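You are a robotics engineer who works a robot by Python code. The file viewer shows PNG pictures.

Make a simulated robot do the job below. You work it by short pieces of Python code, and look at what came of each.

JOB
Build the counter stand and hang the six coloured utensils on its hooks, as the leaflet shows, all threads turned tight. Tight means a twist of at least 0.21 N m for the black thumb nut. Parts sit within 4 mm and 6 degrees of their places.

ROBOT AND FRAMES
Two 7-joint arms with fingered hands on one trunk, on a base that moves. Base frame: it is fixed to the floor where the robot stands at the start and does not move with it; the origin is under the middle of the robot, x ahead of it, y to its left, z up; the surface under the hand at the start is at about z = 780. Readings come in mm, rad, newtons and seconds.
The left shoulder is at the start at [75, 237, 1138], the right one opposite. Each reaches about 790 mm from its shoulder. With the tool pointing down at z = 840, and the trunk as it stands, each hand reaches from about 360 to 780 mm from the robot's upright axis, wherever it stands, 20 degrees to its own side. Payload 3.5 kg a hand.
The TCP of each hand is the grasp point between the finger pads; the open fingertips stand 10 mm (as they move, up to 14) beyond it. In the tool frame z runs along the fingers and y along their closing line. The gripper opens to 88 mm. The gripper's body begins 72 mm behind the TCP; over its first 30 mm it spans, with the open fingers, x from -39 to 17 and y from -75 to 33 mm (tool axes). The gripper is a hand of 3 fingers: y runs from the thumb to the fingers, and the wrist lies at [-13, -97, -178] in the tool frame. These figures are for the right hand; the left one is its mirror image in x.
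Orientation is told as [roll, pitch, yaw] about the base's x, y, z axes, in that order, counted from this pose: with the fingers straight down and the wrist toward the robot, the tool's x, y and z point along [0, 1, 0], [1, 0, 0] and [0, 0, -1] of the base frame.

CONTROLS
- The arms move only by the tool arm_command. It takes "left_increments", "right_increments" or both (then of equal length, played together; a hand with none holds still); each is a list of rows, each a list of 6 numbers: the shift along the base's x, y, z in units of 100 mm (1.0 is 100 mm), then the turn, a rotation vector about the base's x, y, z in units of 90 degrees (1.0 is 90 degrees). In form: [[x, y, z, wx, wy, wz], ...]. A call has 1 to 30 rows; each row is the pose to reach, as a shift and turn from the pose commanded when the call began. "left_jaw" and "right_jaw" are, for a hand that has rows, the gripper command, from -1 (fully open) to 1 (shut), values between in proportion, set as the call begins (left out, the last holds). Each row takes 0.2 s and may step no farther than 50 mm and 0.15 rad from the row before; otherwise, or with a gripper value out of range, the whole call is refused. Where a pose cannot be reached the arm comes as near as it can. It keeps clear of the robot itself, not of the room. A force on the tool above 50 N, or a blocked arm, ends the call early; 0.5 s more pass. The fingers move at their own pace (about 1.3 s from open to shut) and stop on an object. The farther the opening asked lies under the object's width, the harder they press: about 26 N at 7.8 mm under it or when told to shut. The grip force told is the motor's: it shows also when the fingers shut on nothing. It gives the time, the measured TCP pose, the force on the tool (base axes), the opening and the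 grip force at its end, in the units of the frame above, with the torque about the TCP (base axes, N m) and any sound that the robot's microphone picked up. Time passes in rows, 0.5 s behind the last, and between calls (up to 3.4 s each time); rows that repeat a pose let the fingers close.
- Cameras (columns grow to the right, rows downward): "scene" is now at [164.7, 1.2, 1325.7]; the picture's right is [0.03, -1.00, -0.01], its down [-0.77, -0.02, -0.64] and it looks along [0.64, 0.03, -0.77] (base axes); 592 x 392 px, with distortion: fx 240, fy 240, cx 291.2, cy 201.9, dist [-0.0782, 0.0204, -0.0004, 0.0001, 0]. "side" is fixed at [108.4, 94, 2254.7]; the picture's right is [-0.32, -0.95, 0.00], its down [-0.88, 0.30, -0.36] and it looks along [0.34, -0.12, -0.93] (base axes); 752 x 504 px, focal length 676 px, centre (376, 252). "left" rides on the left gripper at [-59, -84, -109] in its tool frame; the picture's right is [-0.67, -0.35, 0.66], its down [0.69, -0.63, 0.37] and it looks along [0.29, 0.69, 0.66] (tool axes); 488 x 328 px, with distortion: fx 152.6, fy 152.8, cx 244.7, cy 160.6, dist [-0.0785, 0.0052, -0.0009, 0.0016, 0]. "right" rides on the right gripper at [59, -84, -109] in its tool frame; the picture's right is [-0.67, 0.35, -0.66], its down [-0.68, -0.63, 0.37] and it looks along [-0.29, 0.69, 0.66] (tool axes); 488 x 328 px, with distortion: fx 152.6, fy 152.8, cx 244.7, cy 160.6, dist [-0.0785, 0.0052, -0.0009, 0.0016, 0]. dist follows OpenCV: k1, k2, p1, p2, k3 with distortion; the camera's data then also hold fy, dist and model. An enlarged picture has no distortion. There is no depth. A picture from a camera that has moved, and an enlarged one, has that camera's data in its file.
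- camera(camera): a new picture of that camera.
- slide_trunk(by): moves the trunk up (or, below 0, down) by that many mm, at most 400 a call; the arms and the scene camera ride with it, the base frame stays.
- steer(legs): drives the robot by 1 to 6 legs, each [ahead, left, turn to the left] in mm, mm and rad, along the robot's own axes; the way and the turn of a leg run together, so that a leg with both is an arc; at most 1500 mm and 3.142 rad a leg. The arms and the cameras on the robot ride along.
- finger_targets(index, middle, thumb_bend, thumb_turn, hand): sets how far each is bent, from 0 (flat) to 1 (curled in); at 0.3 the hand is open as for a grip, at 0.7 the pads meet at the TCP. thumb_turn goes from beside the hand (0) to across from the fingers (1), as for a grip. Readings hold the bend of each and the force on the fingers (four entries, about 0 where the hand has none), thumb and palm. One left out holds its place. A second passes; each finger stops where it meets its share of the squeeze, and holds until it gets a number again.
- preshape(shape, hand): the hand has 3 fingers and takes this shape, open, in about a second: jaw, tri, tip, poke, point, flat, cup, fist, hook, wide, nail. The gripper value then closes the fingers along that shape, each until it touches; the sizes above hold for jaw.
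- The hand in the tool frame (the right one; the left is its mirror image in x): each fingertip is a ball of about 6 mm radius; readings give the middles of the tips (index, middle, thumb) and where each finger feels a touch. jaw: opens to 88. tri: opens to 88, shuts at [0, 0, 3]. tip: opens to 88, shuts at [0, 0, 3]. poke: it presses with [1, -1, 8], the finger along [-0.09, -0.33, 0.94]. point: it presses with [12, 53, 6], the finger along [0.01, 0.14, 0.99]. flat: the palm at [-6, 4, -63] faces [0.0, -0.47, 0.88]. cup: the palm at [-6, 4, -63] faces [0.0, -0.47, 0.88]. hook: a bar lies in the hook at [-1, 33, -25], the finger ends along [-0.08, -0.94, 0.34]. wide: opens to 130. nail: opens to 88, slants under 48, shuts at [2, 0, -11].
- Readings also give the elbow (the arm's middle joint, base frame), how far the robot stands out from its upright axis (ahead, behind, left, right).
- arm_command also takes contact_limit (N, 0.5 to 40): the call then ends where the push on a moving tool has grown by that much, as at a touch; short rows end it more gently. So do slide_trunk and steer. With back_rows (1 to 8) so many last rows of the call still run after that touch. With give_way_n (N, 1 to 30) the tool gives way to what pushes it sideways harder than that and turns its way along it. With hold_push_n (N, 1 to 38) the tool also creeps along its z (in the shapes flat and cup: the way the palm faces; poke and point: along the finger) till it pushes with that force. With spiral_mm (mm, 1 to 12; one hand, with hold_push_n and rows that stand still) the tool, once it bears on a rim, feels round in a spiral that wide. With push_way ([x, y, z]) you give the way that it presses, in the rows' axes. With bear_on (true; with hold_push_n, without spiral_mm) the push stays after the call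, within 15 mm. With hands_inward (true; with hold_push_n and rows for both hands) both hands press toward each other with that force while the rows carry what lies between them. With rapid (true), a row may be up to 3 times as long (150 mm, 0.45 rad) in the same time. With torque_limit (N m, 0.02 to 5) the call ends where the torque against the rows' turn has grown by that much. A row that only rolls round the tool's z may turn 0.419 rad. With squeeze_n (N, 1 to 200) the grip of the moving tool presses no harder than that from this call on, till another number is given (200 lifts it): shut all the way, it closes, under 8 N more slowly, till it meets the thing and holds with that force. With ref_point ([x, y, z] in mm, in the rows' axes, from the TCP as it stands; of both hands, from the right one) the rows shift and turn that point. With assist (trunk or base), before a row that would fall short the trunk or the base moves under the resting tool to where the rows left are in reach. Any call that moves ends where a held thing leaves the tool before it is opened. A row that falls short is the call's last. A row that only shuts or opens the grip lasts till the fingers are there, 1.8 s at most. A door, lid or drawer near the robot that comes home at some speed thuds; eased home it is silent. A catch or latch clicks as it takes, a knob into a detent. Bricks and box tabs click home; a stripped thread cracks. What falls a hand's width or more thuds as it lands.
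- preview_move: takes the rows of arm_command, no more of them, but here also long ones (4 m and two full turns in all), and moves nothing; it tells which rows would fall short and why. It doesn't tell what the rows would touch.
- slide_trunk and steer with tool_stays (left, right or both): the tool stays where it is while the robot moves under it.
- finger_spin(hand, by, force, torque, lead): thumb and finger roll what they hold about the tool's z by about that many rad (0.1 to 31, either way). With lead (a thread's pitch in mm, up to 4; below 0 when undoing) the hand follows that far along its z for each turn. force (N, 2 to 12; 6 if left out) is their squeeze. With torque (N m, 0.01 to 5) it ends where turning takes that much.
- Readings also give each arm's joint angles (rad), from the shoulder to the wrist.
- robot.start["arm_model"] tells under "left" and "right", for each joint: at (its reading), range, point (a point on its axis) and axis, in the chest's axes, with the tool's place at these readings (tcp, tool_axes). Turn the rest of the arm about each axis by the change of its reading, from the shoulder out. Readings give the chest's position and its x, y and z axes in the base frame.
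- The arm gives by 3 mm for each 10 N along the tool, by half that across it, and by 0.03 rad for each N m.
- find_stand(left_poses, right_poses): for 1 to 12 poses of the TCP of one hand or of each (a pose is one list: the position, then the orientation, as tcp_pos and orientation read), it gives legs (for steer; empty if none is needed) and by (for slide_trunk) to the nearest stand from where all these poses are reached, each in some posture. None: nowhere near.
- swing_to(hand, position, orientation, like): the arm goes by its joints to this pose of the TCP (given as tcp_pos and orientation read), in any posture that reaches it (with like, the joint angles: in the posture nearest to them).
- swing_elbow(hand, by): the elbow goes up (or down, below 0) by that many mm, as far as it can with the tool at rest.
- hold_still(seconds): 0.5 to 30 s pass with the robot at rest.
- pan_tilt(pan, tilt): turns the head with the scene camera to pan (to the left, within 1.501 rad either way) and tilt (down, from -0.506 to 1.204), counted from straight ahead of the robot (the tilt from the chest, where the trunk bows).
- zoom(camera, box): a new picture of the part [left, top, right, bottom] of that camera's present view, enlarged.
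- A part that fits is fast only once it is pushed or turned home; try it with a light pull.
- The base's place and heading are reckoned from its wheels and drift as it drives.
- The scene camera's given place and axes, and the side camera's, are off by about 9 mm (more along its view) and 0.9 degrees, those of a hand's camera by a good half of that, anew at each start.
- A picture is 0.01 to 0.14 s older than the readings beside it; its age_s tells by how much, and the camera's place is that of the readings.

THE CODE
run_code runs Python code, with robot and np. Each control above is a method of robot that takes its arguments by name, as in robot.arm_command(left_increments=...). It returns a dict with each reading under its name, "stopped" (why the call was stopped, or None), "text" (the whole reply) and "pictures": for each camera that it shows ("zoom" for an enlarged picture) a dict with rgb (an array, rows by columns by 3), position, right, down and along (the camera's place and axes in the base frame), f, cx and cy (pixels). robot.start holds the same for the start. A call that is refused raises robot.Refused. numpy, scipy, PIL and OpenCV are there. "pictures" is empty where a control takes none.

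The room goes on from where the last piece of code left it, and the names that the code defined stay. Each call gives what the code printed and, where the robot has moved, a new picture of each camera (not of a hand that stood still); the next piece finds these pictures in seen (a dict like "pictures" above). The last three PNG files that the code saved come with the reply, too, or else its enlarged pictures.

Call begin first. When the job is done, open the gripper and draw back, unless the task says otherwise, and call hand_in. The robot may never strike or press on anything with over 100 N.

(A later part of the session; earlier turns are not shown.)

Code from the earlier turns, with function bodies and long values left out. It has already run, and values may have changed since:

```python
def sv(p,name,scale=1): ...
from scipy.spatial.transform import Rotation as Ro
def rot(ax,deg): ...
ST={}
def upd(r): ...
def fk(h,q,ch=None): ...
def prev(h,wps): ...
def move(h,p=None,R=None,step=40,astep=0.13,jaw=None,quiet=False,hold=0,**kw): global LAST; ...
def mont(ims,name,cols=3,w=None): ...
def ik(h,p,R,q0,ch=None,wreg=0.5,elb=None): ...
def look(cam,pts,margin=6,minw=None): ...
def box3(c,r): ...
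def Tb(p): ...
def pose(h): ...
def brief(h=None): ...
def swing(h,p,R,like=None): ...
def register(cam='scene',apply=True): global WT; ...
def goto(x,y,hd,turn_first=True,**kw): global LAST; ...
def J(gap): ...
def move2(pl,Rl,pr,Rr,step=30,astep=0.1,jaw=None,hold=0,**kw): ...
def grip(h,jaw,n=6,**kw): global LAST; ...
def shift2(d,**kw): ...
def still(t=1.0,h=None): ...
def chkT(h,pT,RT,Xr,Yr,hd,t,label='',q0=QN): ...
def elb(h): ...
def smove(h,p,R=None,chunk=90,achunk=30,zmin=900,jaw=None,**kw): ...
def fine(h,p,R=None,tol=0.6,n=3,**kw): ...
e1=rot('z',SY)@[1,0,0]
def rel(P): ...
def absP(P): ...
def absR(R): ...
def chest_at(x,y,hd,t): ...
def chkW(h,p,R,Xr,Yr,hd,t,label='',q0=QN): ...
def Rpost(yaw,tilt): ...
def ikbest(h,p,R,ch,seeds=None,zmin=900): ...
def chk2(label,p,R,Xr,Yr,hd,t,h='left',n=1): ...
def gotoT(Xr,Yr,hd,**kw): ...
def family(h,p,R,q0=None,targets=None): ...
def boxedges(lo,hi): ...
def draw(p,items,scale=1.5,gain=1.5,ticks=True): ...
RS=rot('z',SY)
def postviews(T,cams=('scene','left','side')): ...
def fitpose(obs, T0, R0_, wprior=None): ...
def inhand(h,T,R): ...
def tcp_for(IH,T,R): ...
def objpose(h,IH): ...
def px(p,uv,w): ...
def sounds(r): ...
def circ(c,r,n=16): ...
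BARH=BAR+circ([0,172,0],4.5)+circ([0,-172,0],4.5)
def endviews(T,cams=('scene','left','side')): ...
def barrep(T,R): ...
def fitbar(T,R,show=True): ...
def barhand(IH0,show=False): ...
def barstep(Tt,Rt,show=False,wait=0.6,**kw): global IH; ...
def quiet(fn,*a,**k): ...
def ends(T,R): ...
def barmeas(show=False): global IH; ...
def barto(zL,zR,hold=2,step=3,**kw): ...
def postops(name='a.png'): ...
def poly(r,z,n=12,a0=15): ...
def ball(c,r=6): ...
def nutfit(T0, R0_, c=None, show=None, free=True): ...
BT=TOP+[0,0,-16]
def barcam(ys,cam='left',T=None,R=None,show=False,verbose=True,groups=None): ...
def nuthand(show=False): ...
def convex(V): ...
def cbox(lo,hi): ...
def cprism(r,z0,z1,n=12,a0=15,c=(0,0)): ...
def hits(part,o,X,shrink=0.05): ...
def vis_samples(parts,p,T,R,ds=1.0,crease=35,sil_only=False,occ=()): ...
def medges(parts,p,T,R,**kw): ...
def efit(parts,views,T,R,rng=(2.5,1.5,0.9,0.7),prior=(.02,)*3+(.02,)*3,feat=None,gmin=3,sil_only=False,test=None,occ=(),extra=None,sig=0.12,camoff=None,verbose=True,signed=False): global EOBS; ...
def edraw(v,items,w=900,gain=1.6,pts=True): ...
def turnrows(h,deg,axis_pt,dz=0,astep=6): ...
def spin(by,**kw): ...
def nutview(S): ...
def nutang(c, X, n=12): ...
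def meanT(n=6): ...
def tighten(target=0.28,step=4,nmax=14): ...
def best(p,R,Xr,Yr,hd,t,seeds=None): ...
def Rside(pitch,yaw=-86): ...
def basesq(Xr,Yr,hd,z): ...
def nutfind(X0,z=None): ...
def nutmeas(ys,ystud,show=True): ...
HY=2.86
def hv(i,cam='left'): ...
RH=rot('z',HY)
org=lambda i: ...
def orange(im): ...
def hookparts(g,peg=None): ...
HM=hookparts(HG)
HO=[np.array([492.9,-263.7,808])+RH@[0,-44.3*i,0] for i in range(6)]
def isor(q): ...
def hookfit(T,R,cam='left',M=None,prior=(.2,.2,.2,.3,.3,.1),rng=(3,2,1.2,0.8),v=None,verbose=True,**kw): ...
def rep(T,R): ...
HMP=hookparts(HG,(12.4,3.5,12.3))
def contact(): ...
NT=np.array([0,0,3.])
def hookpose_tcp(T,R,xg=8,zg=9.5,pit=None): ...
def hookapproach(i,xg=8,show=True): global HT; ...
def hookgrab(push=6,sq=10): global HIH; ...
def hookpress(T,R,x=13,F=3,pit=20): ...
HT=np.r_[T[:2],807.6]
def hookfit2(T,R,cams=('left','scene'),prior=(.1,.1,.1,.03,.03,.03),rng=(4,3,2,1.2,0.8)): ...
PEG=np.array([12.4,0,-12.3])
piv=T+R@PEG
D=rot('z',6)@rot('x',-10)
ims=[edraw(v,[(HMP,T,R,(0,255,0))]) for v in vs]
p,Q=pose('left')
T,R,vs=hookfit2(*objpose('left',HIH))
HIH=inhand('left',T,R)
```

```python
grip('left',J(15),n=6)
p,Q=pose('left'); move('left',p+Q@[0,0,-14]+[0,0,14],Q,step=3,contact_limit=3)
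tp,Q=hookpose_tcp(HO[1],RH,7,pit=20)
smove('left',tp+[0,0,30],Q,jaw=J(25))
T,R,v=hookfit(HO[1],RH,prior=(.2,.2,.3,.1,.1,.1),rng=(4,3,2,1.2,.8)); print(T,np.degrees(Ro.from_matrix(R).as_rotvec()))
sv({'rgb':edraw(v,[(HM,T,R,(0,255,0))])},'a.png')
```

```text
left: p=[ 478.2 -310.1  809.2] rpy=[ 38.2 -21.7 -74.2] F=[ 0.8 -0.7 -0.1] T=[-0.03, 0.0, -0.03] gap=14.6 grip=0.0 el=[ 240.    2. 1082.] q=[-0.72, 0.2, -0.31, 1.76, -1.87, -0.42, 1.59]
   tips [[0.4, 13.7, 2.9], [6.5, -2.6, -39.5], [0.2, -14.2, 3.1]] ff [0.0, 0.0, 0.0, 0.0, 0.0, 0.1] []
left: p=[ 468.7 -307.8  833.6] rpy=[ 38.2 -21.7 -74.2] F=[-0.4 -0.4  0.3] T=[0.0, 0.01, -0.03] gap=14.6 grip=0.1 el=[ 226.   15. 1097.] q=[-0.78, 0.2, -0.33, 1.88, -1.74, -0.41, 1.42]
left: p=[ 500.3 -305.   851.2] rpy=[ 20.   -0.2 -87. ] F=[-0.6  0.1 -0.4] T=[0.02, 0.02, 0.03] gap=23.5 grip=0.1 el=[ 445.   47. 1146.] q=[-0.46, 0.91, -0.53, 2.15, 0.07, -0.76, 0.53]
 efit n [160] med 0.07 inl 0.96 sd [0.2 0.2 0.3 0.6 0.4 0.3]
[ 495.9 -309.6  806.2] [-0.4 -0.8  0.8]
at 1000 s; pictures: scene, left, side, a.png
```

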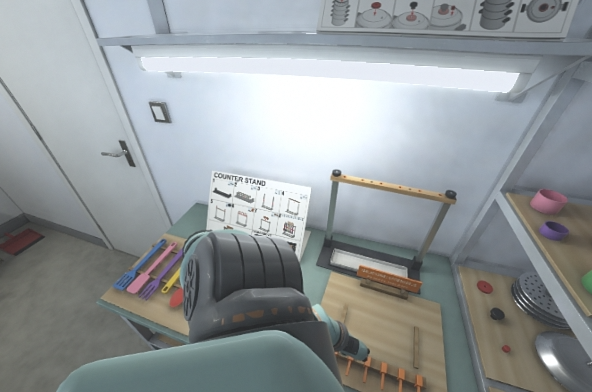

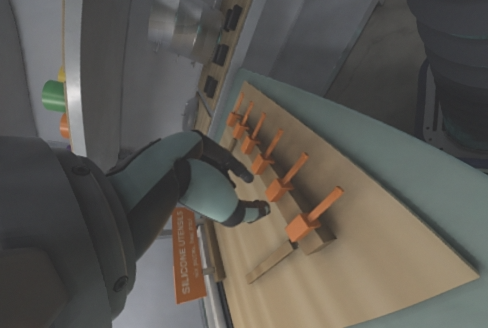

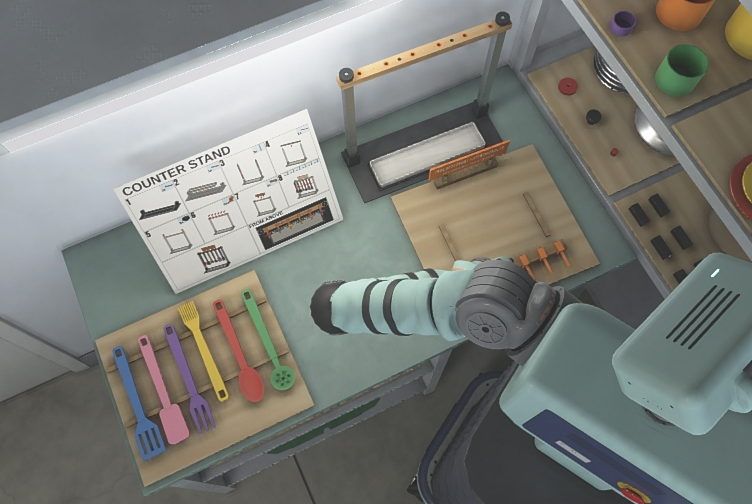

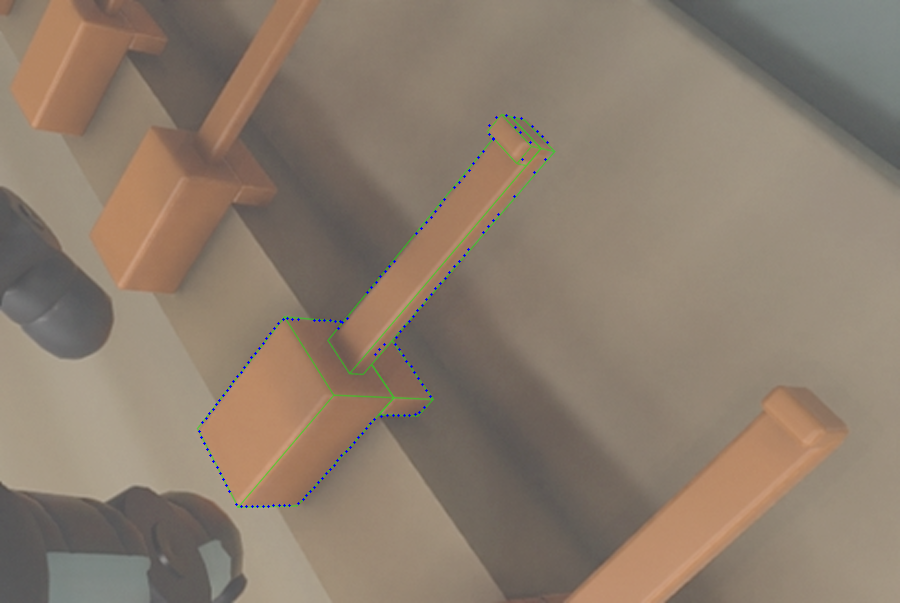

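```python
PIT=22; ROLL=-2.5
def hookpose_tcp(T,R,xg=8,zg=9.5,pit=None):
    ya=np.degrees(np.arctan2(R[1,0],R[0,0])); Q=rot('z',ya)@rot('x',ROLL)@Rside(pit or PIT,-90); return T+R@[xg,0,zg]-Q@NT,Q
def hookapproach(i,xg=8,show=True,tolx=1.3):
    global HT,HR
    tp,Q=hookpose_tcp(HO[i],RH,xg)
    r=smove('left',tp+[0,0,22],Q,jaw=J(24))
    if r['stopped']: return False
    T,R,v=hookfit(HO[i]+[0,-1.5,-0.5],RH,prior=(.2,.2,1.,1,1,.3),rng=(4,3,2,1.2,.8)); ya=np.degrees(np.arctan2(R[1,0],R[0,0])); print(T,np.degrees(Ro.from_matrix(R).as_rotvec()))
    if np.linalg.norm(T-HO[i])>6 or abs(ya-HY)>5: print('odd fit'); return False
    Rh=rot('z',ya); T=0.7*T+0.3*HO[i]
    tp,Q=hookpose_tcp(np.r_[T[:2],808],Rh,xg)
    move('left',tp+[0,0,3.5],Q,step=6,contact_limit=3,quiet=True); cs=[]
    for k in range(4):
        T,R,v=hookfit(T,Rh,prior=(.2,.2,1.,1,1,.3),verbose=False); c=Rh.T@(contact()-T); print('contact in hook frame',c)
        if ST['stopped'] or (abs(c[0]-xg)<tolx and abs(c[1])<1.5): break
        p,_=pose('left'); move('left',p+Rh@[0.7*(xg-c[0]),-0.7*c[1],0],Q,step=3,contact_limit=3,quiet=True)
    p,_=pose('left'); quiet(move,'left',p+[0,0,-8],Q,step=1,contact_limit=1.8,quiet=True); brief('left')
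    T,R,v=hookfit(T,Rh,prior=(.2,.2,1.,1,1,.3)); print('contact in hook frame',Rh.T@(contact()-T)); HT=T; HR=R
    if show: sv({'rgb':edraw(v,[(HM,T,R,(0,255,0))])},'a.png')
    return True
def hookgrab(sq=7):
    global HIH
    grip('left',1,n=8,squeeze_n=sq)
    T,R,v=hookfit(HT,HR,prior=(.2,.2,.5,.3,.3,.3)); print(T,np.degrees(Ro.from_matrix(R).as_rotvec())); rep(T,R); HIH=inhand('left',T,R); im1=edraw(v,[(HM,T,R,(0,255,0))])
    p,Q=pose('left'); move('left',p+[0,0,6],Q,step=2,hold=2)
    T,R,v=hookfit(*objpose('left',HIH),prior=(.3,.3,.3,.1,.1,.1)); print(T,np.degrees(Ro.from_matrix(R).as_rotvec())); rep(T,R); HIH=inhand('left',T,R)
    mont([im1,edraw(v,[(HM,T,R,(0,255,0))])],'a.png',2)
if hookapproach(1,8,show=False): hookgrab()
```

```text
left: p=[ 503.  -308.9  840.5] rpy=[ 21.9  -1.9 -87.4] F=[ 0.8 -0.2 -0.5] T=[-0.02, 0.0, -0.02] gap=23.5 grip=0.1 el=[ 434.   47. 1136.] q=[-0.48, 0.87, -0.52, 2.1, -0.03, -0.69, 0.52]
 efit n [155] med 0.07 inl 0.97 sd [0.2 0.2 0.3 0.5 0.3 0.3]
[ 496.7 -310.1  806.5] [ 0.1 -1.1  1. ]
contact in hook frame [ 8.   0.6 13.1]
left: p=[ 502.8 -309.3  822.8] rpy=[ 21.8  -2.8 -88.7] F=[-0.9 -0.6  0.5] T=[0.0, 0.02, 0.01] gap=24.0 grip=0.0 el=[ 430.   44. 1129.] q=[-0.47, 0.84, -0.54, 2.02, -0.08, -0.6, 0.5]
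STOPPED: stopped in row 4 (left hand): the force on the tool changed by as much as was asked; the commanded pose now lies on the row's line, as far along as the tool got
 efit n [144] med 0.06 inl 0.98 sd [0.2 0.2 0.2 0.5 0.3 0.3]
contact in hook frame [ 8.8  1.  12.5]
left: p=[ 502.7 -309.2  822.8] rpy=[ 21.8  -2.8 -88.7] F=[-0.8  0.  -0.6] T=[0.03, 0.01, -0.02] gap=8.5 grip=7.0 el=[ 430.   44. 1129.] q=[-0.47, 0.84, -0.54, 2.02, -0.08, -0.59, 0.5]
   tips [[-0.7, 10.3, 3.4], [7.3, -2.3, -48.6], [0.0, -11.9, 1.8]] ff [6.9, 0.0, 0.0, 0.0, 6.8, 0.1] [('left_touch', [[-1.3, 6.0, 3.7], None, [0.3, -8.2, 2.8]])]
 efit n [117] med 0.07 inl 0.97 sd [0.3 0.3 0.3 0.6 0.3 0.3]
[ 494.6 -309.9  807.7] [ 0.6 -0.9 -0.4]
 tips in hook frame [[9.2, -9.6, 12.1], [8.6, 12.6, 12.6]] touch [[8.6, -5.4, 11.4], [9.3, 8.9, 12.0]] F [-0.8, 0.0, -0.6] grip 7.0
left: p=[ 501.7 -310.1  827.1] rpy=[ 21.8  -2.8 -88.7] F=[ 0.2 -0.5 -0.2] T=[0.02, 0.02, -0.01] gap=8.5 grip=7.2 el=[ 432.   44. 1132.] q=[-0.47, 0.85, -0.54, 2.04, -0.07, -0.61, 0.5]
 efit n [122] med 0.06 inl 0.97 sd [0.3 0.3 0.3 0.6 0.3 0.3]
[ 496.3 -311.4  812.3] [ 1.1 -1.5 -0.3]
 tips in hook frame [[6.6, -8.9, 11.9], [6.0, 13.3, 12.1]] touch [[7.0, -4.2, 11.8], [6.5, 9.5, 10.8]] F [0.2, -0.5, -0.2] grip 7.2
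at 1007 s; pictures: scene, left, side, a.png
```

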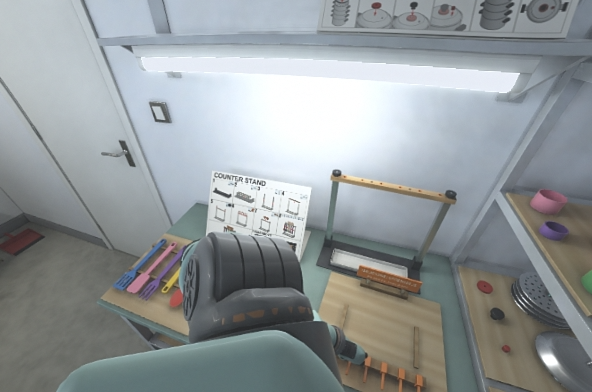

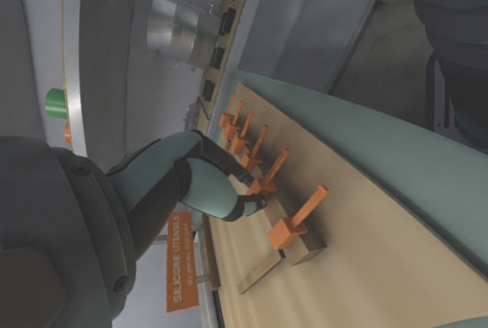

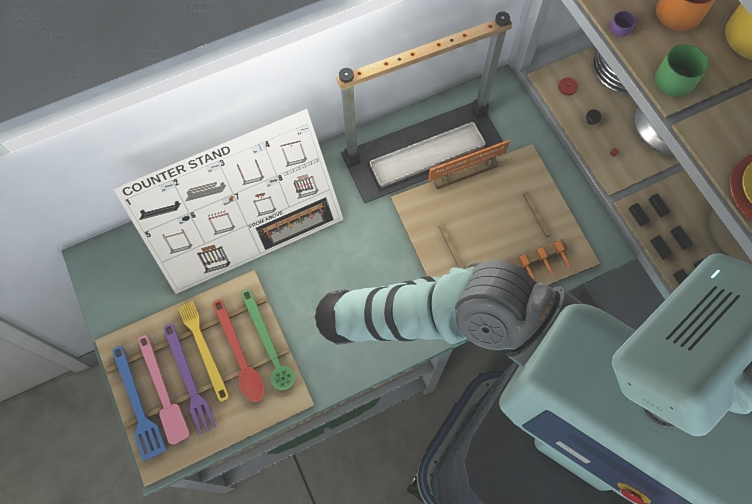

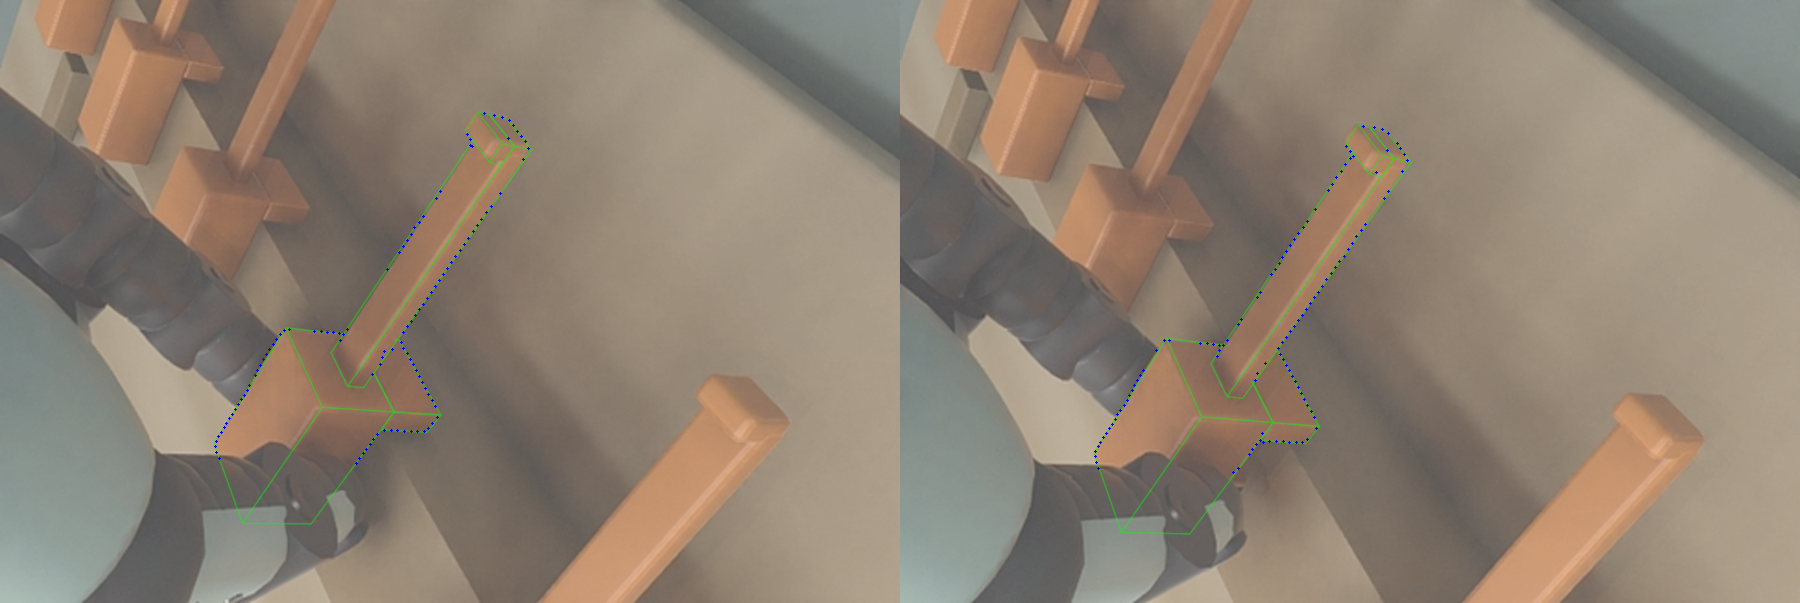

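```python
grip('left',1,n=8,squeeze_n=11)
still(2,'left')
T,R,v=hookfit(*objpose('left',HIH),prior=(.3,.3,.3,.1,.1,.1)); print(T,np.degrees(Ro.from_matrix(R).as_rotvec())); rep(T,R); im1=edraw(v,[(HM,T,R,(0,255,0))])
grip('left',1,n=4,squeeze_n=8)
T,R,v=hookfit(*objpose('left',HIH),prior=(.3,.3,.3,.1,.1,.1)); print(T,np.degrees(Ro.from_matrix(R).as_rotvec())); rep(T,R)
mont([im1,edraw(v,[(HM,T,R,(0,255,0))])],'a.png',2)
```

```text
left: p=[ 501.7 -310.2  827.1] rpy=[ 21.8  -2.8 -88.7] F=[ 0.5  0.5 -0.8] T=[0.0, 0.0, 0.0] gap=8.0 grip=11.1 el=[ 432.   44. 1132.] q=[-0.47, 0.85, -0.54, 2.04, -0.07, -0.61, 0.5]
   tips [[-0.6, 9.4, 3.8], [7.3, -2.1, -49.0], [0.0, -11.9, 1.8]] ff [10.5, 0.0, 0.0, 0.0, 10.3, 0.1] [('left_touch', [[-0.6, 5.4, 2.9], None, [0.0, -8.2, 3.0]])]
left meanF [0.19, 0.21, 0.19] F [-0.6, -0.4, -0.1] T [-0.02, 0.0, 0.0] ff [11.0, 0.0, 0.0, 0.0, 11.1, 0.0] touch [[-0.3, 6.0, 2.9], None, [-0.8, -8.3, 2.4]]
 efit n [126] med 0.06 inl 0.96 sd [0.3 0.3 0.3 0.7 0.3 0.4]
[ 496.3 -312.   811.8] [ 0.  -2.   1.5]
 tips in hook frame [[6.7, -7.9, 11.8], [6.2, 13.7, 10.9]] touch [[6.7, -4.4, 12.6], [6.1, 9.9, 12.2]] F [-0.6, -0.4, -0.1] grip 11.4
left: p=[ 501.6 -310.1  827.1] rpy=[ 21.8  -2.8 -88.7] F=[-0.5  0.3 -0.4] T=[0.0, 0.01, -0.01] gap=7.6 grip=8.3 el=[ 432.   44. 1132.] q=[-0.47, 0.85, -0.54, 2.04, -0.07, -0.61, 0.5]
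   tips [[0.0, 10.1, 4.1], [7.3, -2.1, -49.0], [-0.9, -11.7, 2.3]] ff [8.2, 0.0, 0.0, 0.1, 8.5, 0.0] [('left_touch', [[-0.5, 6.0, 4.7], None, [-1.1, -7.0, 3.0]])]
 efit n [131] med 0.07 inl 0.95 sd [0.3 0.3 0.3 0.6 0.3 0.3]
[ 496.  -312.1  812.4] [ 0.3 -1.1  3.8]
 tips in hook frame [[7.0, -8.7, 11.3], [6.5, 13.2, 11.5]] touch [[6.9, -4.6, 10.4], [6.3, 8.5, 11.1]] F [-0.5, 0.3, -0.4] grip 8.3
at 1011 s; pictures: scene, side, a.png
```

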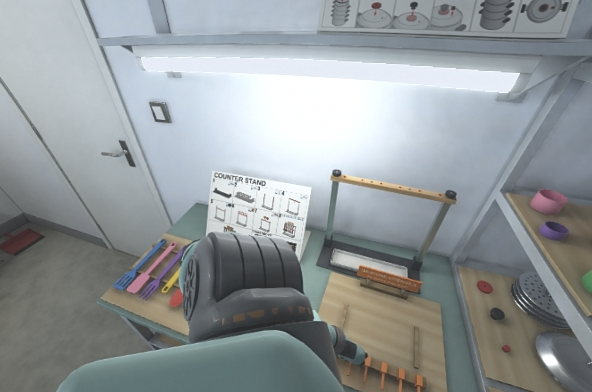

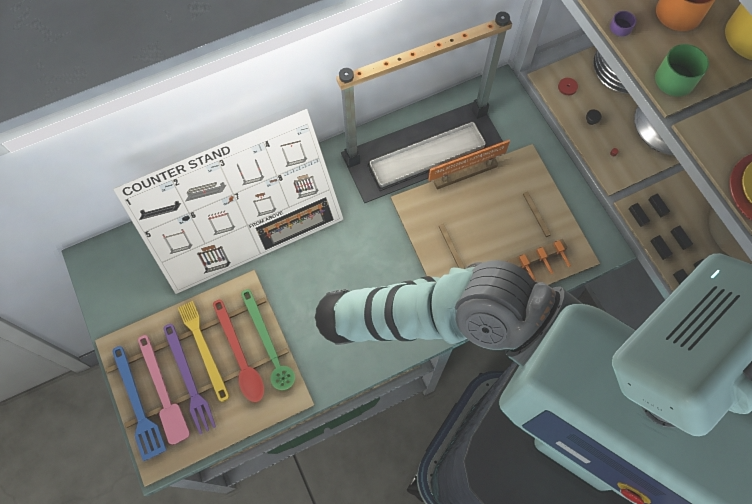

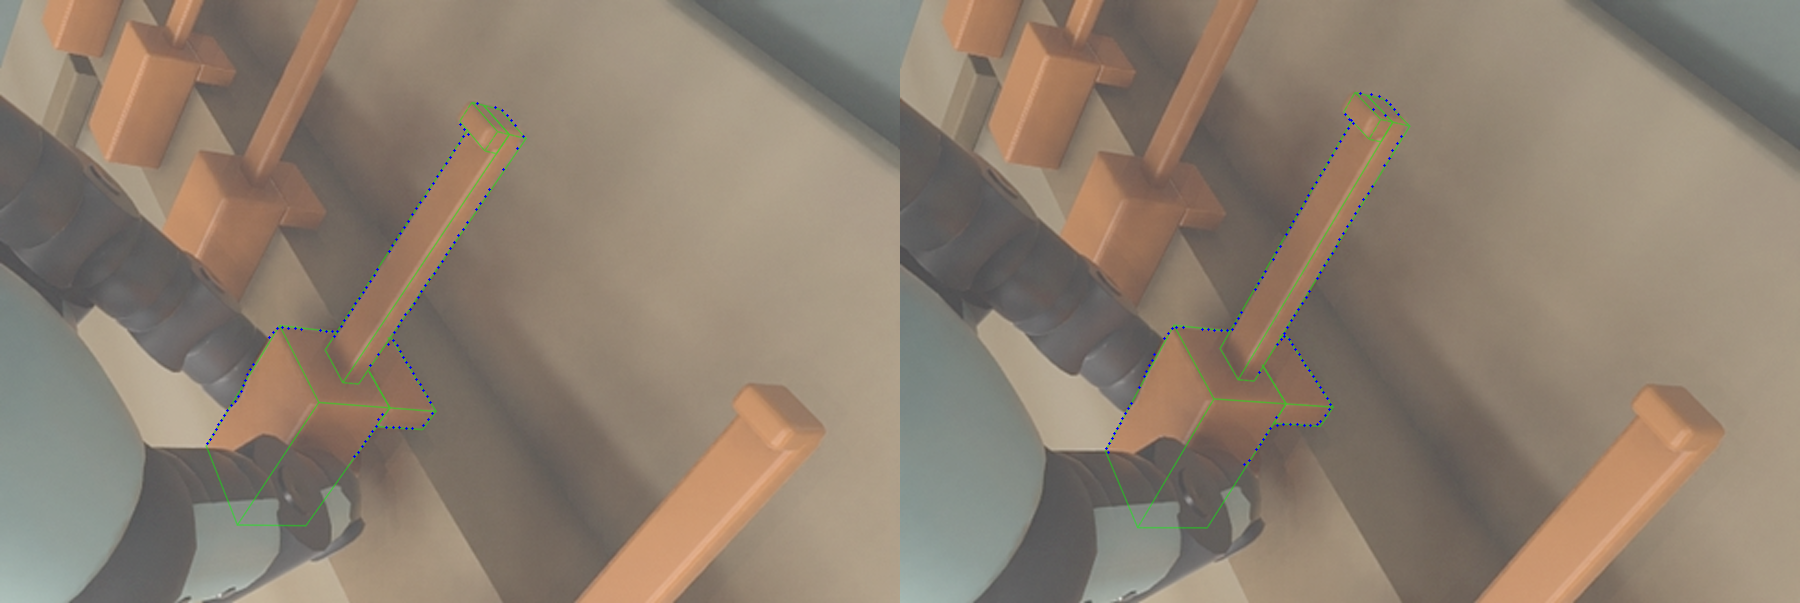

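```python
BT=BT+RS@[0.5,-1,0]; BR=rot('z',-0.2)@RS
FREE=[145,87,58,29,-29,-58,-87,-145]
def hookin(verbose=True):
    global HIH
    T,R,v=hookfit(*objpose('left',HIH),prior=(.3,.3,.3,.1,.1,.1),verbose=verbose); HIH=inhand('left',T,R); return T,R,v
def hookcarry(yh,gap=14):
    p,Q=pose('left'); move('left',p+[0,0,22],Q,step=4,quiet=True)
    T,R,v=hookin(); rep(T,R)
    Tt=BT+BR@[-12.4,yh,12.3+gap]; tp,Qt=tcp_for(HIH,Tt,BR)
    for w in ([p[0]+50,p[1],930],[680,(p[1]+tp[1])/2,1060],tp+[-70,0,0]):
        r=quiet(smove,'left',w,Qt if w[2]>1000 else Q)
        if r['stopped']: print('stopped',r['stopped']); return False
    T,R,v=hookin(); rep(T,R); tp,Qt=tcp_for(HIH,Tt,BR)
    move('left',tp,Qt,step=15,contact_limit=4); return True
def hookalign(yh,ys=None,show=True):
    T,R,v=hookin(False)
    ys=ys or [y for y in FREE if yh-5<y<yh+125]
    Tb_,Rb,V=barcam(ys); H=Tb_+Rb@[0,yh,0]; P=T+R@PEG
    d=Rb.T@(P-H); ang=np.degrees(Ro.from_matrix(Rb.T@R).as_rotvec())
    print('peg tip - hole',d,'hook rot',ang,'F',ST['left_wrist_force'],'grip',ST['left_grip_force'])
    if show:
        it=[(HMP,T,R,(0,255,0)),(BARH+circ([0,yh,0],3.75),Tb_,Rb,(255,0,0))]
        mont([edraw(v,it),edraw(V[0],it),edraw(look('scene',box3(H+[0,0,5],22)),it),edraw(look('side',box3(H+[0,0,5],22)),it)],'a.png',2)
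    return d,ang,T,R,H,Rb
if hookcarry(-29): out=hookalign(-29)
```

```text
efit n [118] med 0.07 inl 0.93 sd [0.3 0.3 0.3 0.7 0.3 0.3]
 tips in hook frame [[6.2, -8.3, 9.3], [6.8, 12.7, 11.2]] touch [[6.1, -5.8, 10.9], [6.4, 8.3, 10.8]] F [0.2, 0.3, -0.4] grip 8.2
 efit n [139] med 0.06 inl 0.88 sd [0.3 0.3 0.3 0.7 0.3 0.3]
 tips in hook frame [[6.0, -8.0, 13.6], [6.9, 12.5, 15.2]] touch [[5.9, -5.2, 13.9], [7.1, 10.3, 14.1]] F [0.8, 0.1, -0.2] grip 8.3
left: p=[ 860.2 -313.1 1164.6] rpy=[ 20.1  -2.4 -88. ] F=[ 0.  -1.1 -0.3] T=[0.0, 0.0, 0.02] gap=7.5 grip=8.1 el=[ 582.  -60. 1432.] q=[-1.14, 2.08, 0.67, 1.34, 2.87, -0.62, -1.22]
barcam left [np.float64(87.0), np.float64(58.0), np.float64(29.0), np.float64(-29.0)] rms 0.08 dT [0.3 0.9 1.8] drot [-0.1 -0.   0.3]
peg tip - hole [-38.6   3.9  12.7] hook rot [ 2.1 -1.2 -0.3] F [0.0, -1.1, -0.3] grip 8.1
at 1022 s; pictures: scene, left, side, a.png
```

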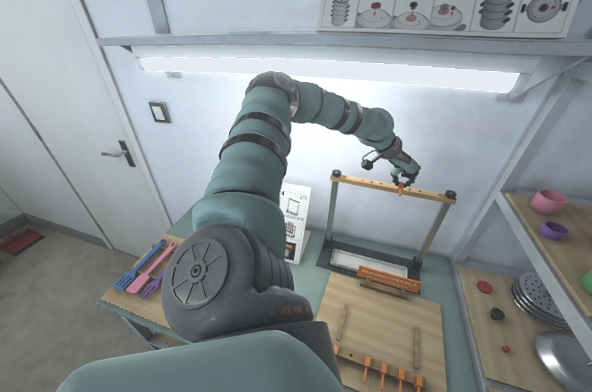

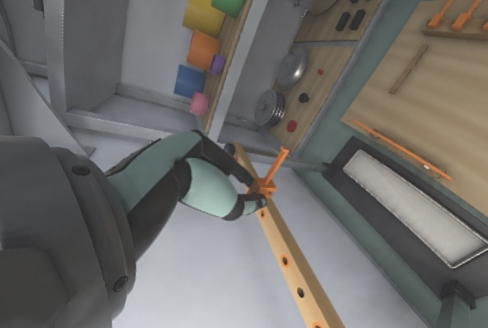

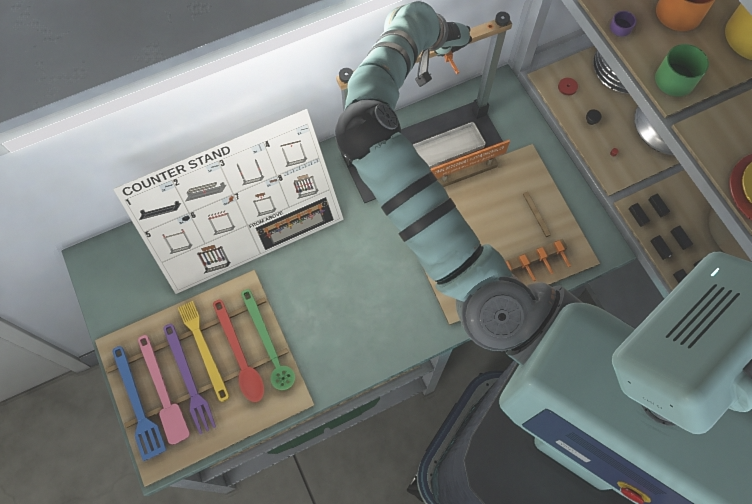

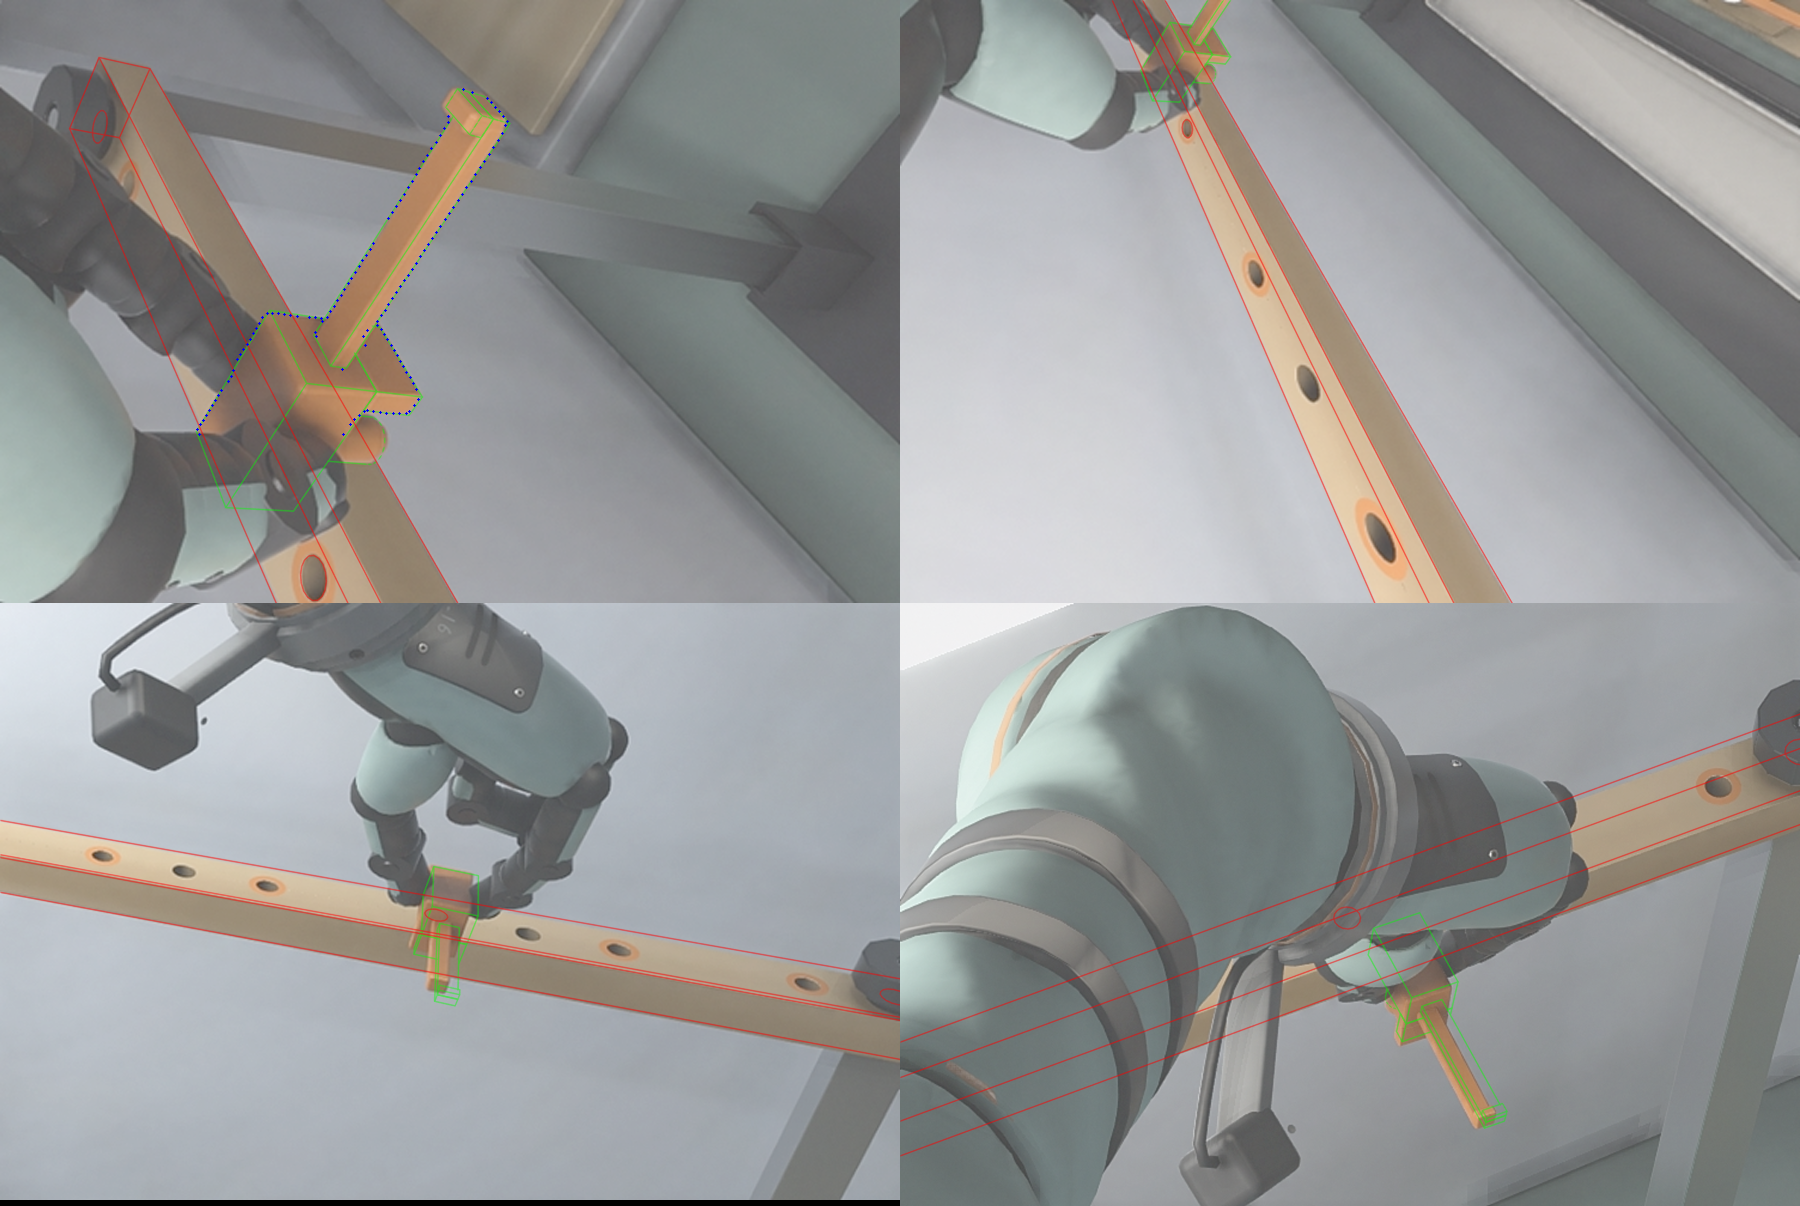

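```python
print([l for l in LAST['text'].split('\n') if 'reach' in l or 'limit' in l or 'sound' in l])
p,Q=pose('left'); move('left',p-40*e1,Q,step=15)
for k in range(3):
    r=upd(robot.swing_elbow(hand='left',by=-90)); brief('left')
T,R,v=hookin(); rep(T,R)
```

```text
['left hand out of reach, approached as far as the arm can: row 3 (row 3: joint 1, 5 at its end (1 is at the shoulder); short by 11.0 mm and 0.017 rad)']
left: p=[ 820.6 -319.8 1164.2] rpy=[ 20.2  -2.5 -87.9] F=[-0.2  0.1  0.2] T=[0.01, -0.01, 0.01] gap=7.5 grip=8.3 el=[ 574.  -26. 1421.] q=[-0.94, 1.95, 0.6, 1.58, 2.44, -0.58, -0.87]
left: p=[ 820.9 -319.8 1163.9] rpy=[ 20.2  -2.4 -88. ] F=[-0.1 -0.8 -0.8] T=[-0.01, -0.01, -0.01] gap=7.5 grip=8.2 el=[ 574.  -26. 1421.] q=[-0.94, 1.95, 0.6, 1.57, 2.45, -0.58, -0.88]
left: p=[ 820.9 -319.8 1163.9] rpy=[ 20.2  -2.4 -88. ] F=[ 0.5  0.2 -0.9] T=[0.04, -0.01, 0.03] gap=7.5 grip=8.1 el=[ 574.  -26. 1421.] q=[-0.94, 1.95, 0.6, 1.57, 2.45, -0.58, -0.88]
left: p=[ 820.9 -319.8 1163.9] rpy=[ 20.2  -2.4 -88. ] F=[ 0.4 -0.4 -0.1] T=[-0.01, 0.01, -0.02] gap=7.5 grip=8.4 el=[ 574.  -26. 1421.] q=[-0.94, 1.95, 0.6, 1.57, 2.45, -0.58, -0.88]
 efit n [140] med 0.05 inl 0.90 sd [0.3 0.3 0.3 0.7 0.3 0.3]
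 tips in hook frame [[7.2, -9.6, 11.5], [8.3, 10.9, 12.8]] touch [[8.2, -5.7, 12.4], [7.5, 7.5, 12.2]] F [0.4, -0.4, -0.1] grip 8.4
at 1025 s; pictures: scene, left, side, 1904_zoom.png
```

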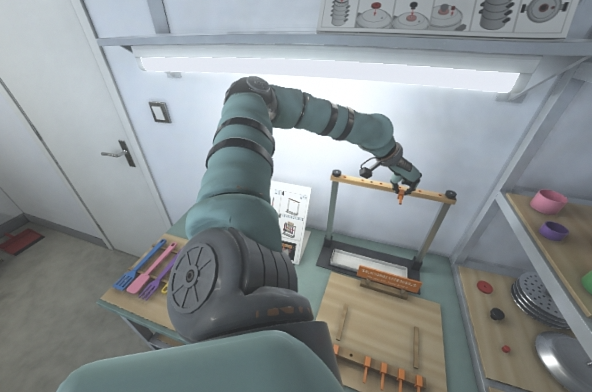

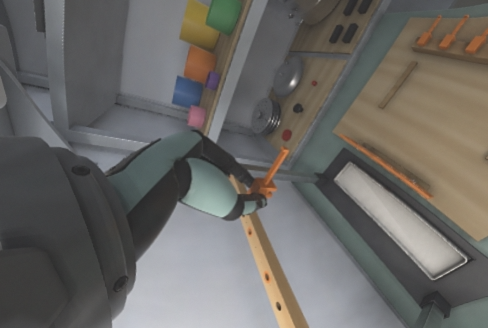

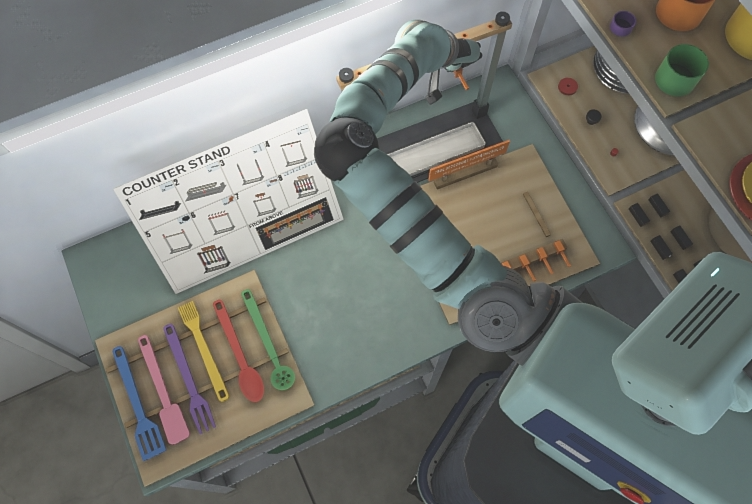

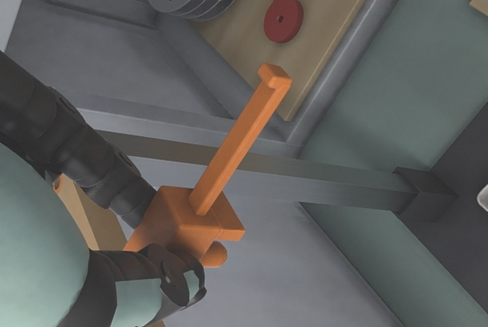

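```python
print([l for l in r['text'].split('\n') if 'elbow' in l])
p,Q=pose('left')
for w in ([740,-340,1100],[680,-360,1030],[660,-400,970],[680,-470,960]):
    r=smove('left',w,Q)
    if r['stopped']: break
T,R,v=hookin(); rep(T,R)
```

```text
['left_elbow: [569.5, -20.4, 1421.4]', 'right_elbow: [-305.8, -382.8, 1142.1]']
left: p=[ 740.3 -341.  1099.7] rpy=[ 20.2  -2.4 -88. ] F=[1.2 0.3 0.3] T=[-0.02, 0.03, -0.02] gap=7.5 grip=8.1 el=[ 575.  -24. 1417.] q=[-1.01, 1.95, 0.53, 1.9, 1.64, -0.28, -0.2]
left: p=[ 679.4 -358.7 1029.8] rpy=[ 20.1  -2.  -87.9] F=[-0.3  0.1 -0.4] T=[-0.03, -0.03, 0.02] gap=7.5 grip=8.3 el=[ 592. -100. 1435.] q=[-1.18, 2.25, 0.4, 2.03, -0.26, -0.35, 1.88]
SHORT [ 672.5 -377.7 1007.8] [ 660. -400.  970.]
left: p=[ 672.5 -377.7 1007.8] rpy=[ 20.3  -2.5 -88. ] F=[-1.2  1.   0.1] T=[0.01, -0.02, -0.01] gap=6.8 grip=8.5 el=[ 591. -187. 1447.] q=[-1.16, 2.55, 0.21, 2.01, -0.54, -0.59, 2.51]
 efit n [131] med 0.06 inl 0.91 sd [0.3 0.3 0.3 0.7 0.3 0.3]
 tips in hook frame [[6.4, -8.6, 10.3], [7.3, 11.7, 10.1]] touch [[5.9, -5.3, 11.8], [7.1, 8.6, 10.4]] F [-1.2, 1.0, 0.1] grip 8.5
at 1030 s; pictures: scene, left, side, 1912_zoom.png
```

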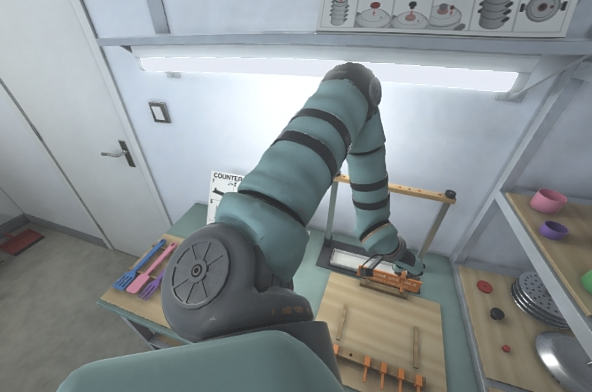

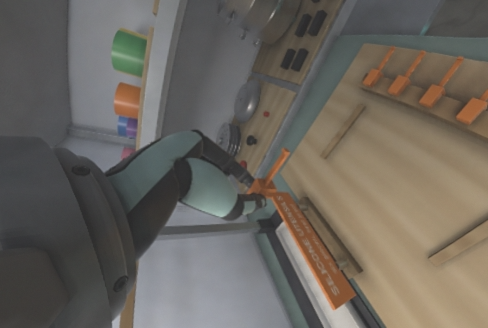

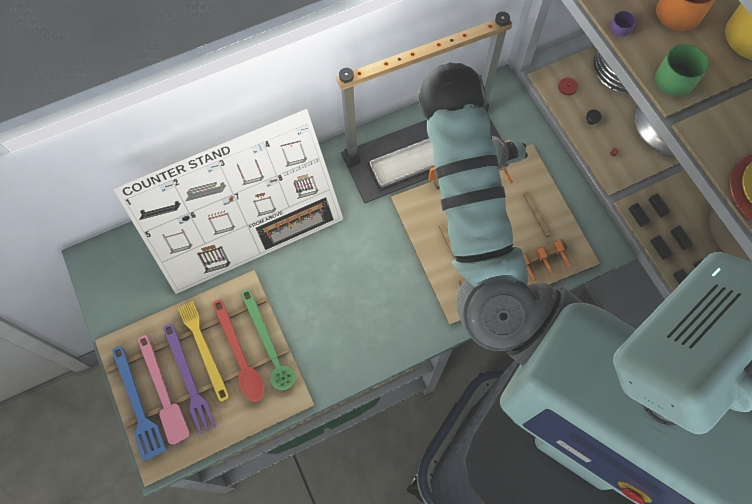

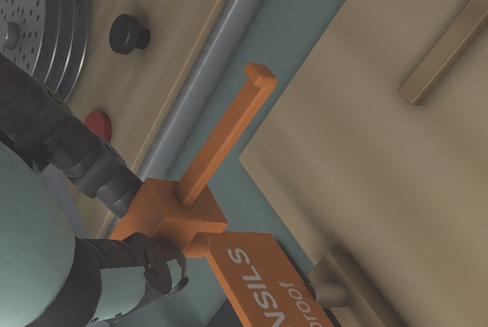

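```python
def swpath(qa,qb,n=9):
    for t in np.linspace(0,1,n):
        P,Q_,pts,_=fk('left',qa+(qb-qa)*t); print('  tcp',P.round(),'z-axis',Q_[:,2].round(2),'el',Tb(pts[3]).round(),'wr',Tb(pts[5]).round())
qa=np.array(ST['left_joint angles']); p,Q=pose('left')
def track(q,wps,Q,step=15):
    P=fk('left',q)[0]
    for w in wps:
        n=int(np.linalg.norm(w-P)/step)+1
        for k in range(1,n+1): q,e=ik('left',P+(np.array(w)-P)*k/n,Q,q,wreg=3)
        P=np.array(w,float); print(P,np.round(q,2).tolist(),'el',fk('left',q)[2][3].round(),'e %.1f'%e)
    return q
print('retrace'); q1=track(qa,np.array([[680,-358,1030],[720,-320,1090],[660,-260,1100],[600,-220,1080],[560,-220,1000]]),Q)
for tgt in ([700,-330,1080],[660,-260,1100]):
    qb,e=ik('left',tgt,Q,[0.3,1.0,0.1,2.0,1.5,-1.4,0.3],wreg=2); print(tgt,np.round(qb,2),e)
    swpath(qa,qb)
```

```text
retrace
[ 680. -358. 1030.] [-1.03, 2.47, 0.11, 2.05, -0.62, -0.51, 2.49] el [ 586. -154. 1462.] e 0.0
[ 720. -320. 1090.] [-0.43, 2.19, -0.27, 2.04, -0.98, -0.09, 2.46] el [ 564.  -56. 1471.] e 0.1
[ 660. -260. 1100.] [-0.01, 2.36, -0.88, 2.33, -1.18, -0.34, 2.7] el [ 523.  -45. 1518.] e 0.0
[ 600. -220. 1080.] [-0.42, 2.52, -0.85, 2.46, -1.08, -0.85, 2.81] el [ 534. -107. 1531.] e 6.8
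[ 560. -220. 1000.] [-1.1, 2.34, -0.29, 2.44, -0.67, -1.1, 2.43] el [ 591. -105. 1441.] e 0.1
[700, -330, 1080] [-0.2  0.9  0.4  2.1  1.5 -1.4 -0.1] 0.02537746770970708
  tcp [ 673. -374. 1009.] z-axis [ 0.3 -0.  -0.9] el [ 566. -247. 1447.] wr [ 585. -340. 1176.]
  tcp [ 735. -372. 1069.] z-axis [ 0.6 -0.1 -0.8] el [ 571. -188. 1453.] wr [ 601. -331. 1205.]
  tcp [ 783. -346. 1117.] z-axis [ 0.7 -0.  -0.7] el [ 570. -131. 1442.] wr [ 613. -319. 1228.]
  tcp [ 812. -307. 1144.] z-axis [ 0.7  0.1 -0.7] el [ 566.  -82. 1415.] wr [ 621. -307. 1245.]
  tcp [ 820. -270. 1146.] z-axis [ 0.7  0.2 -0.7] el [ 559.  -44. 1374.] wr [ 626. -296. 1255.]
  tcp [ 809. -250. 1130.] z-axis [ 0.6  0.3 -0.8] el [ 549.  -20. 1323.] wr [ 627. -289. 1258.]
  tcp [ 783. -254. 1105.] z-axis [ 0.5  0.3 -0.8] el [ 538.  -13. 1266.] wr [ 626. -286. 1257.]
  tcp [ 746. -282. 1085.] z-axis [ 0.4  0.2 -0.9] el [ 525.  -23. 1207.] wr [ 623. -290. 1253.]
  tcp [ 700. -330. 1080.] z-axis [ 0.3 -0.  -0.9] el [ 509.  -51. 1152.] wr [ 617. -299. 1247.]
[660, -260, 1100] [-0.4  0.8  0.7  2.3  1.6 -1.6 -0.2] 0.03344540350963893
  tcp [ 673. -374. 1009.] z-axis [ 0.3 -0.  -0.9] el [ 566. -247. 1447.] wr [ 585. -340. 1176.]
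  tcp [ 725. -375. 1066.] z-axis [ 0.5 -0.1 -0.8] el [ 573. -184. 1449.] wr [ 593. -330. 1202.]
  tcp [ 767. -348. 1112.] z-axis [ 0.7 -0.  -0.8] el [ 571. -124. 1435.] wr [ 599. -318. 1225.]
  tcp [ 790. -306. 1139.] z-axis [ 0.7  0.1 -0.7] el [ 563.  -70. 1406.] wr [ 602. -304. 1245.]
  tcp [ 792. -264. 1145.] z-axis [ 0.7  0.2 -0.7] el [ 550.  -26. 1365.] wr [ 603. -289. 1261.]
  tcp [ 775. -234. 1134.] z-axis [ 0.6  0.3 -0.8] el [ 531.    4. 1313.] wr [ 602. -272. 1271.]
  tcp [ 743. -224. 1117.] z-axis [ 0.4  0.3 -0.8] el [ 508.   17. 1256.] wr [ 599. -255. 1276.]
  tcp [ 703. -235. 1103.] z-axis [ 0.4  0.2 -0.9] el [ 482.   15. 1196.] wr [ 593. -239. 1274.]
  tcp [ 660. -260. 1100.] z-axis [ 0.3 -0.  -0.9] el [ 452.   -5. 1139.] wr [ 585. -225. 1267.]
at 1030 s; pictures: none, as the robot has not moved
```

```python
swing('left',[660,-260,1100],Q,like=qb)
T,R,v=hookin(); rep(T,R)
q=np.array(ST['left_joint angles'])
print('plan'); q1=track(q,np.array([[720,-350,1060],[780,-380,1100],[830,-320,1160],[900,-316,1160]]),Q)
print('plan b'); q1=track(q,np.array([[760,-300,1120],[830,-320,1160],[900,-316,1160]]),Q)
```

```text
left: p=[ 658.8 -258.7 1099.5] rpy=[ 20.3  -2.8 -87.9] F=[0.1 0.3 0. ] T=[0.02, 0.01, -0.01] gap=7.6 grip=8.0 el=[ 447.   53. 1156.] q=[-0.48, 0.84, 0.67, 2.31, 1.64, -1.49, -0.18]
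 efit n [124] med 0.06 inl 0.93 sd [0.3 0.3 0.3 0.7 0.3 0.4]
 tips in hook frame [[4.4, -6.6, 11.9], [5.7, 13.6, 11.3]] touch [[4.4, -3.5, 13.4], [5.7, 10.5, 12.1]] F [0.1, 0.3, 0.0] grip 8.0
plan
[ 720. -350. 1060.] [-0.09, 0.84, 0.31, 2.0, 1.41, -1.45, -0.18] el [ 513.  -27. 1127.] e 0.0
[ 780. -380. 1100.] [0.16, 0.94, 0.25, 1.76, 1.5, -1.51, -0.21] el [ 562.  -70. 1156.] e 0.0
[ 830. -320. 1160.] [0.16, 1.1, 0.4, 1.59, 1.75, -1.61, -0.33] el [ 580.  -51. 1200.] e 0.0
[ 900. -316. 1160.] [0.42, 1.1, 0.32, 1.19, 1.74, -1.63, -0.58] el [ 606.  -98. 1221.] e 0.0
plan b
[ 760. -300. 1120.] [-0.14, 1.03, 0.49, 1.91, 1.68, -1.5, -0.25] el [ 533.    2. 1176.] e 0.0
[ 830. -320. 1160.] [0.14, 1.14, 0.37, 1.59, 1.77, -1.55, -0.35] el [ 581.  -43. 1210.] e 0.0
[ 900. -316. 1160.] [0.4, 1.14, 0.28, 1.19, 1.77, -1.58, -0.59] el [ 606.  -92. 1228.] e 0.0
at 1033 s; pictures: scene, left, side, 1916_zoom.png
```

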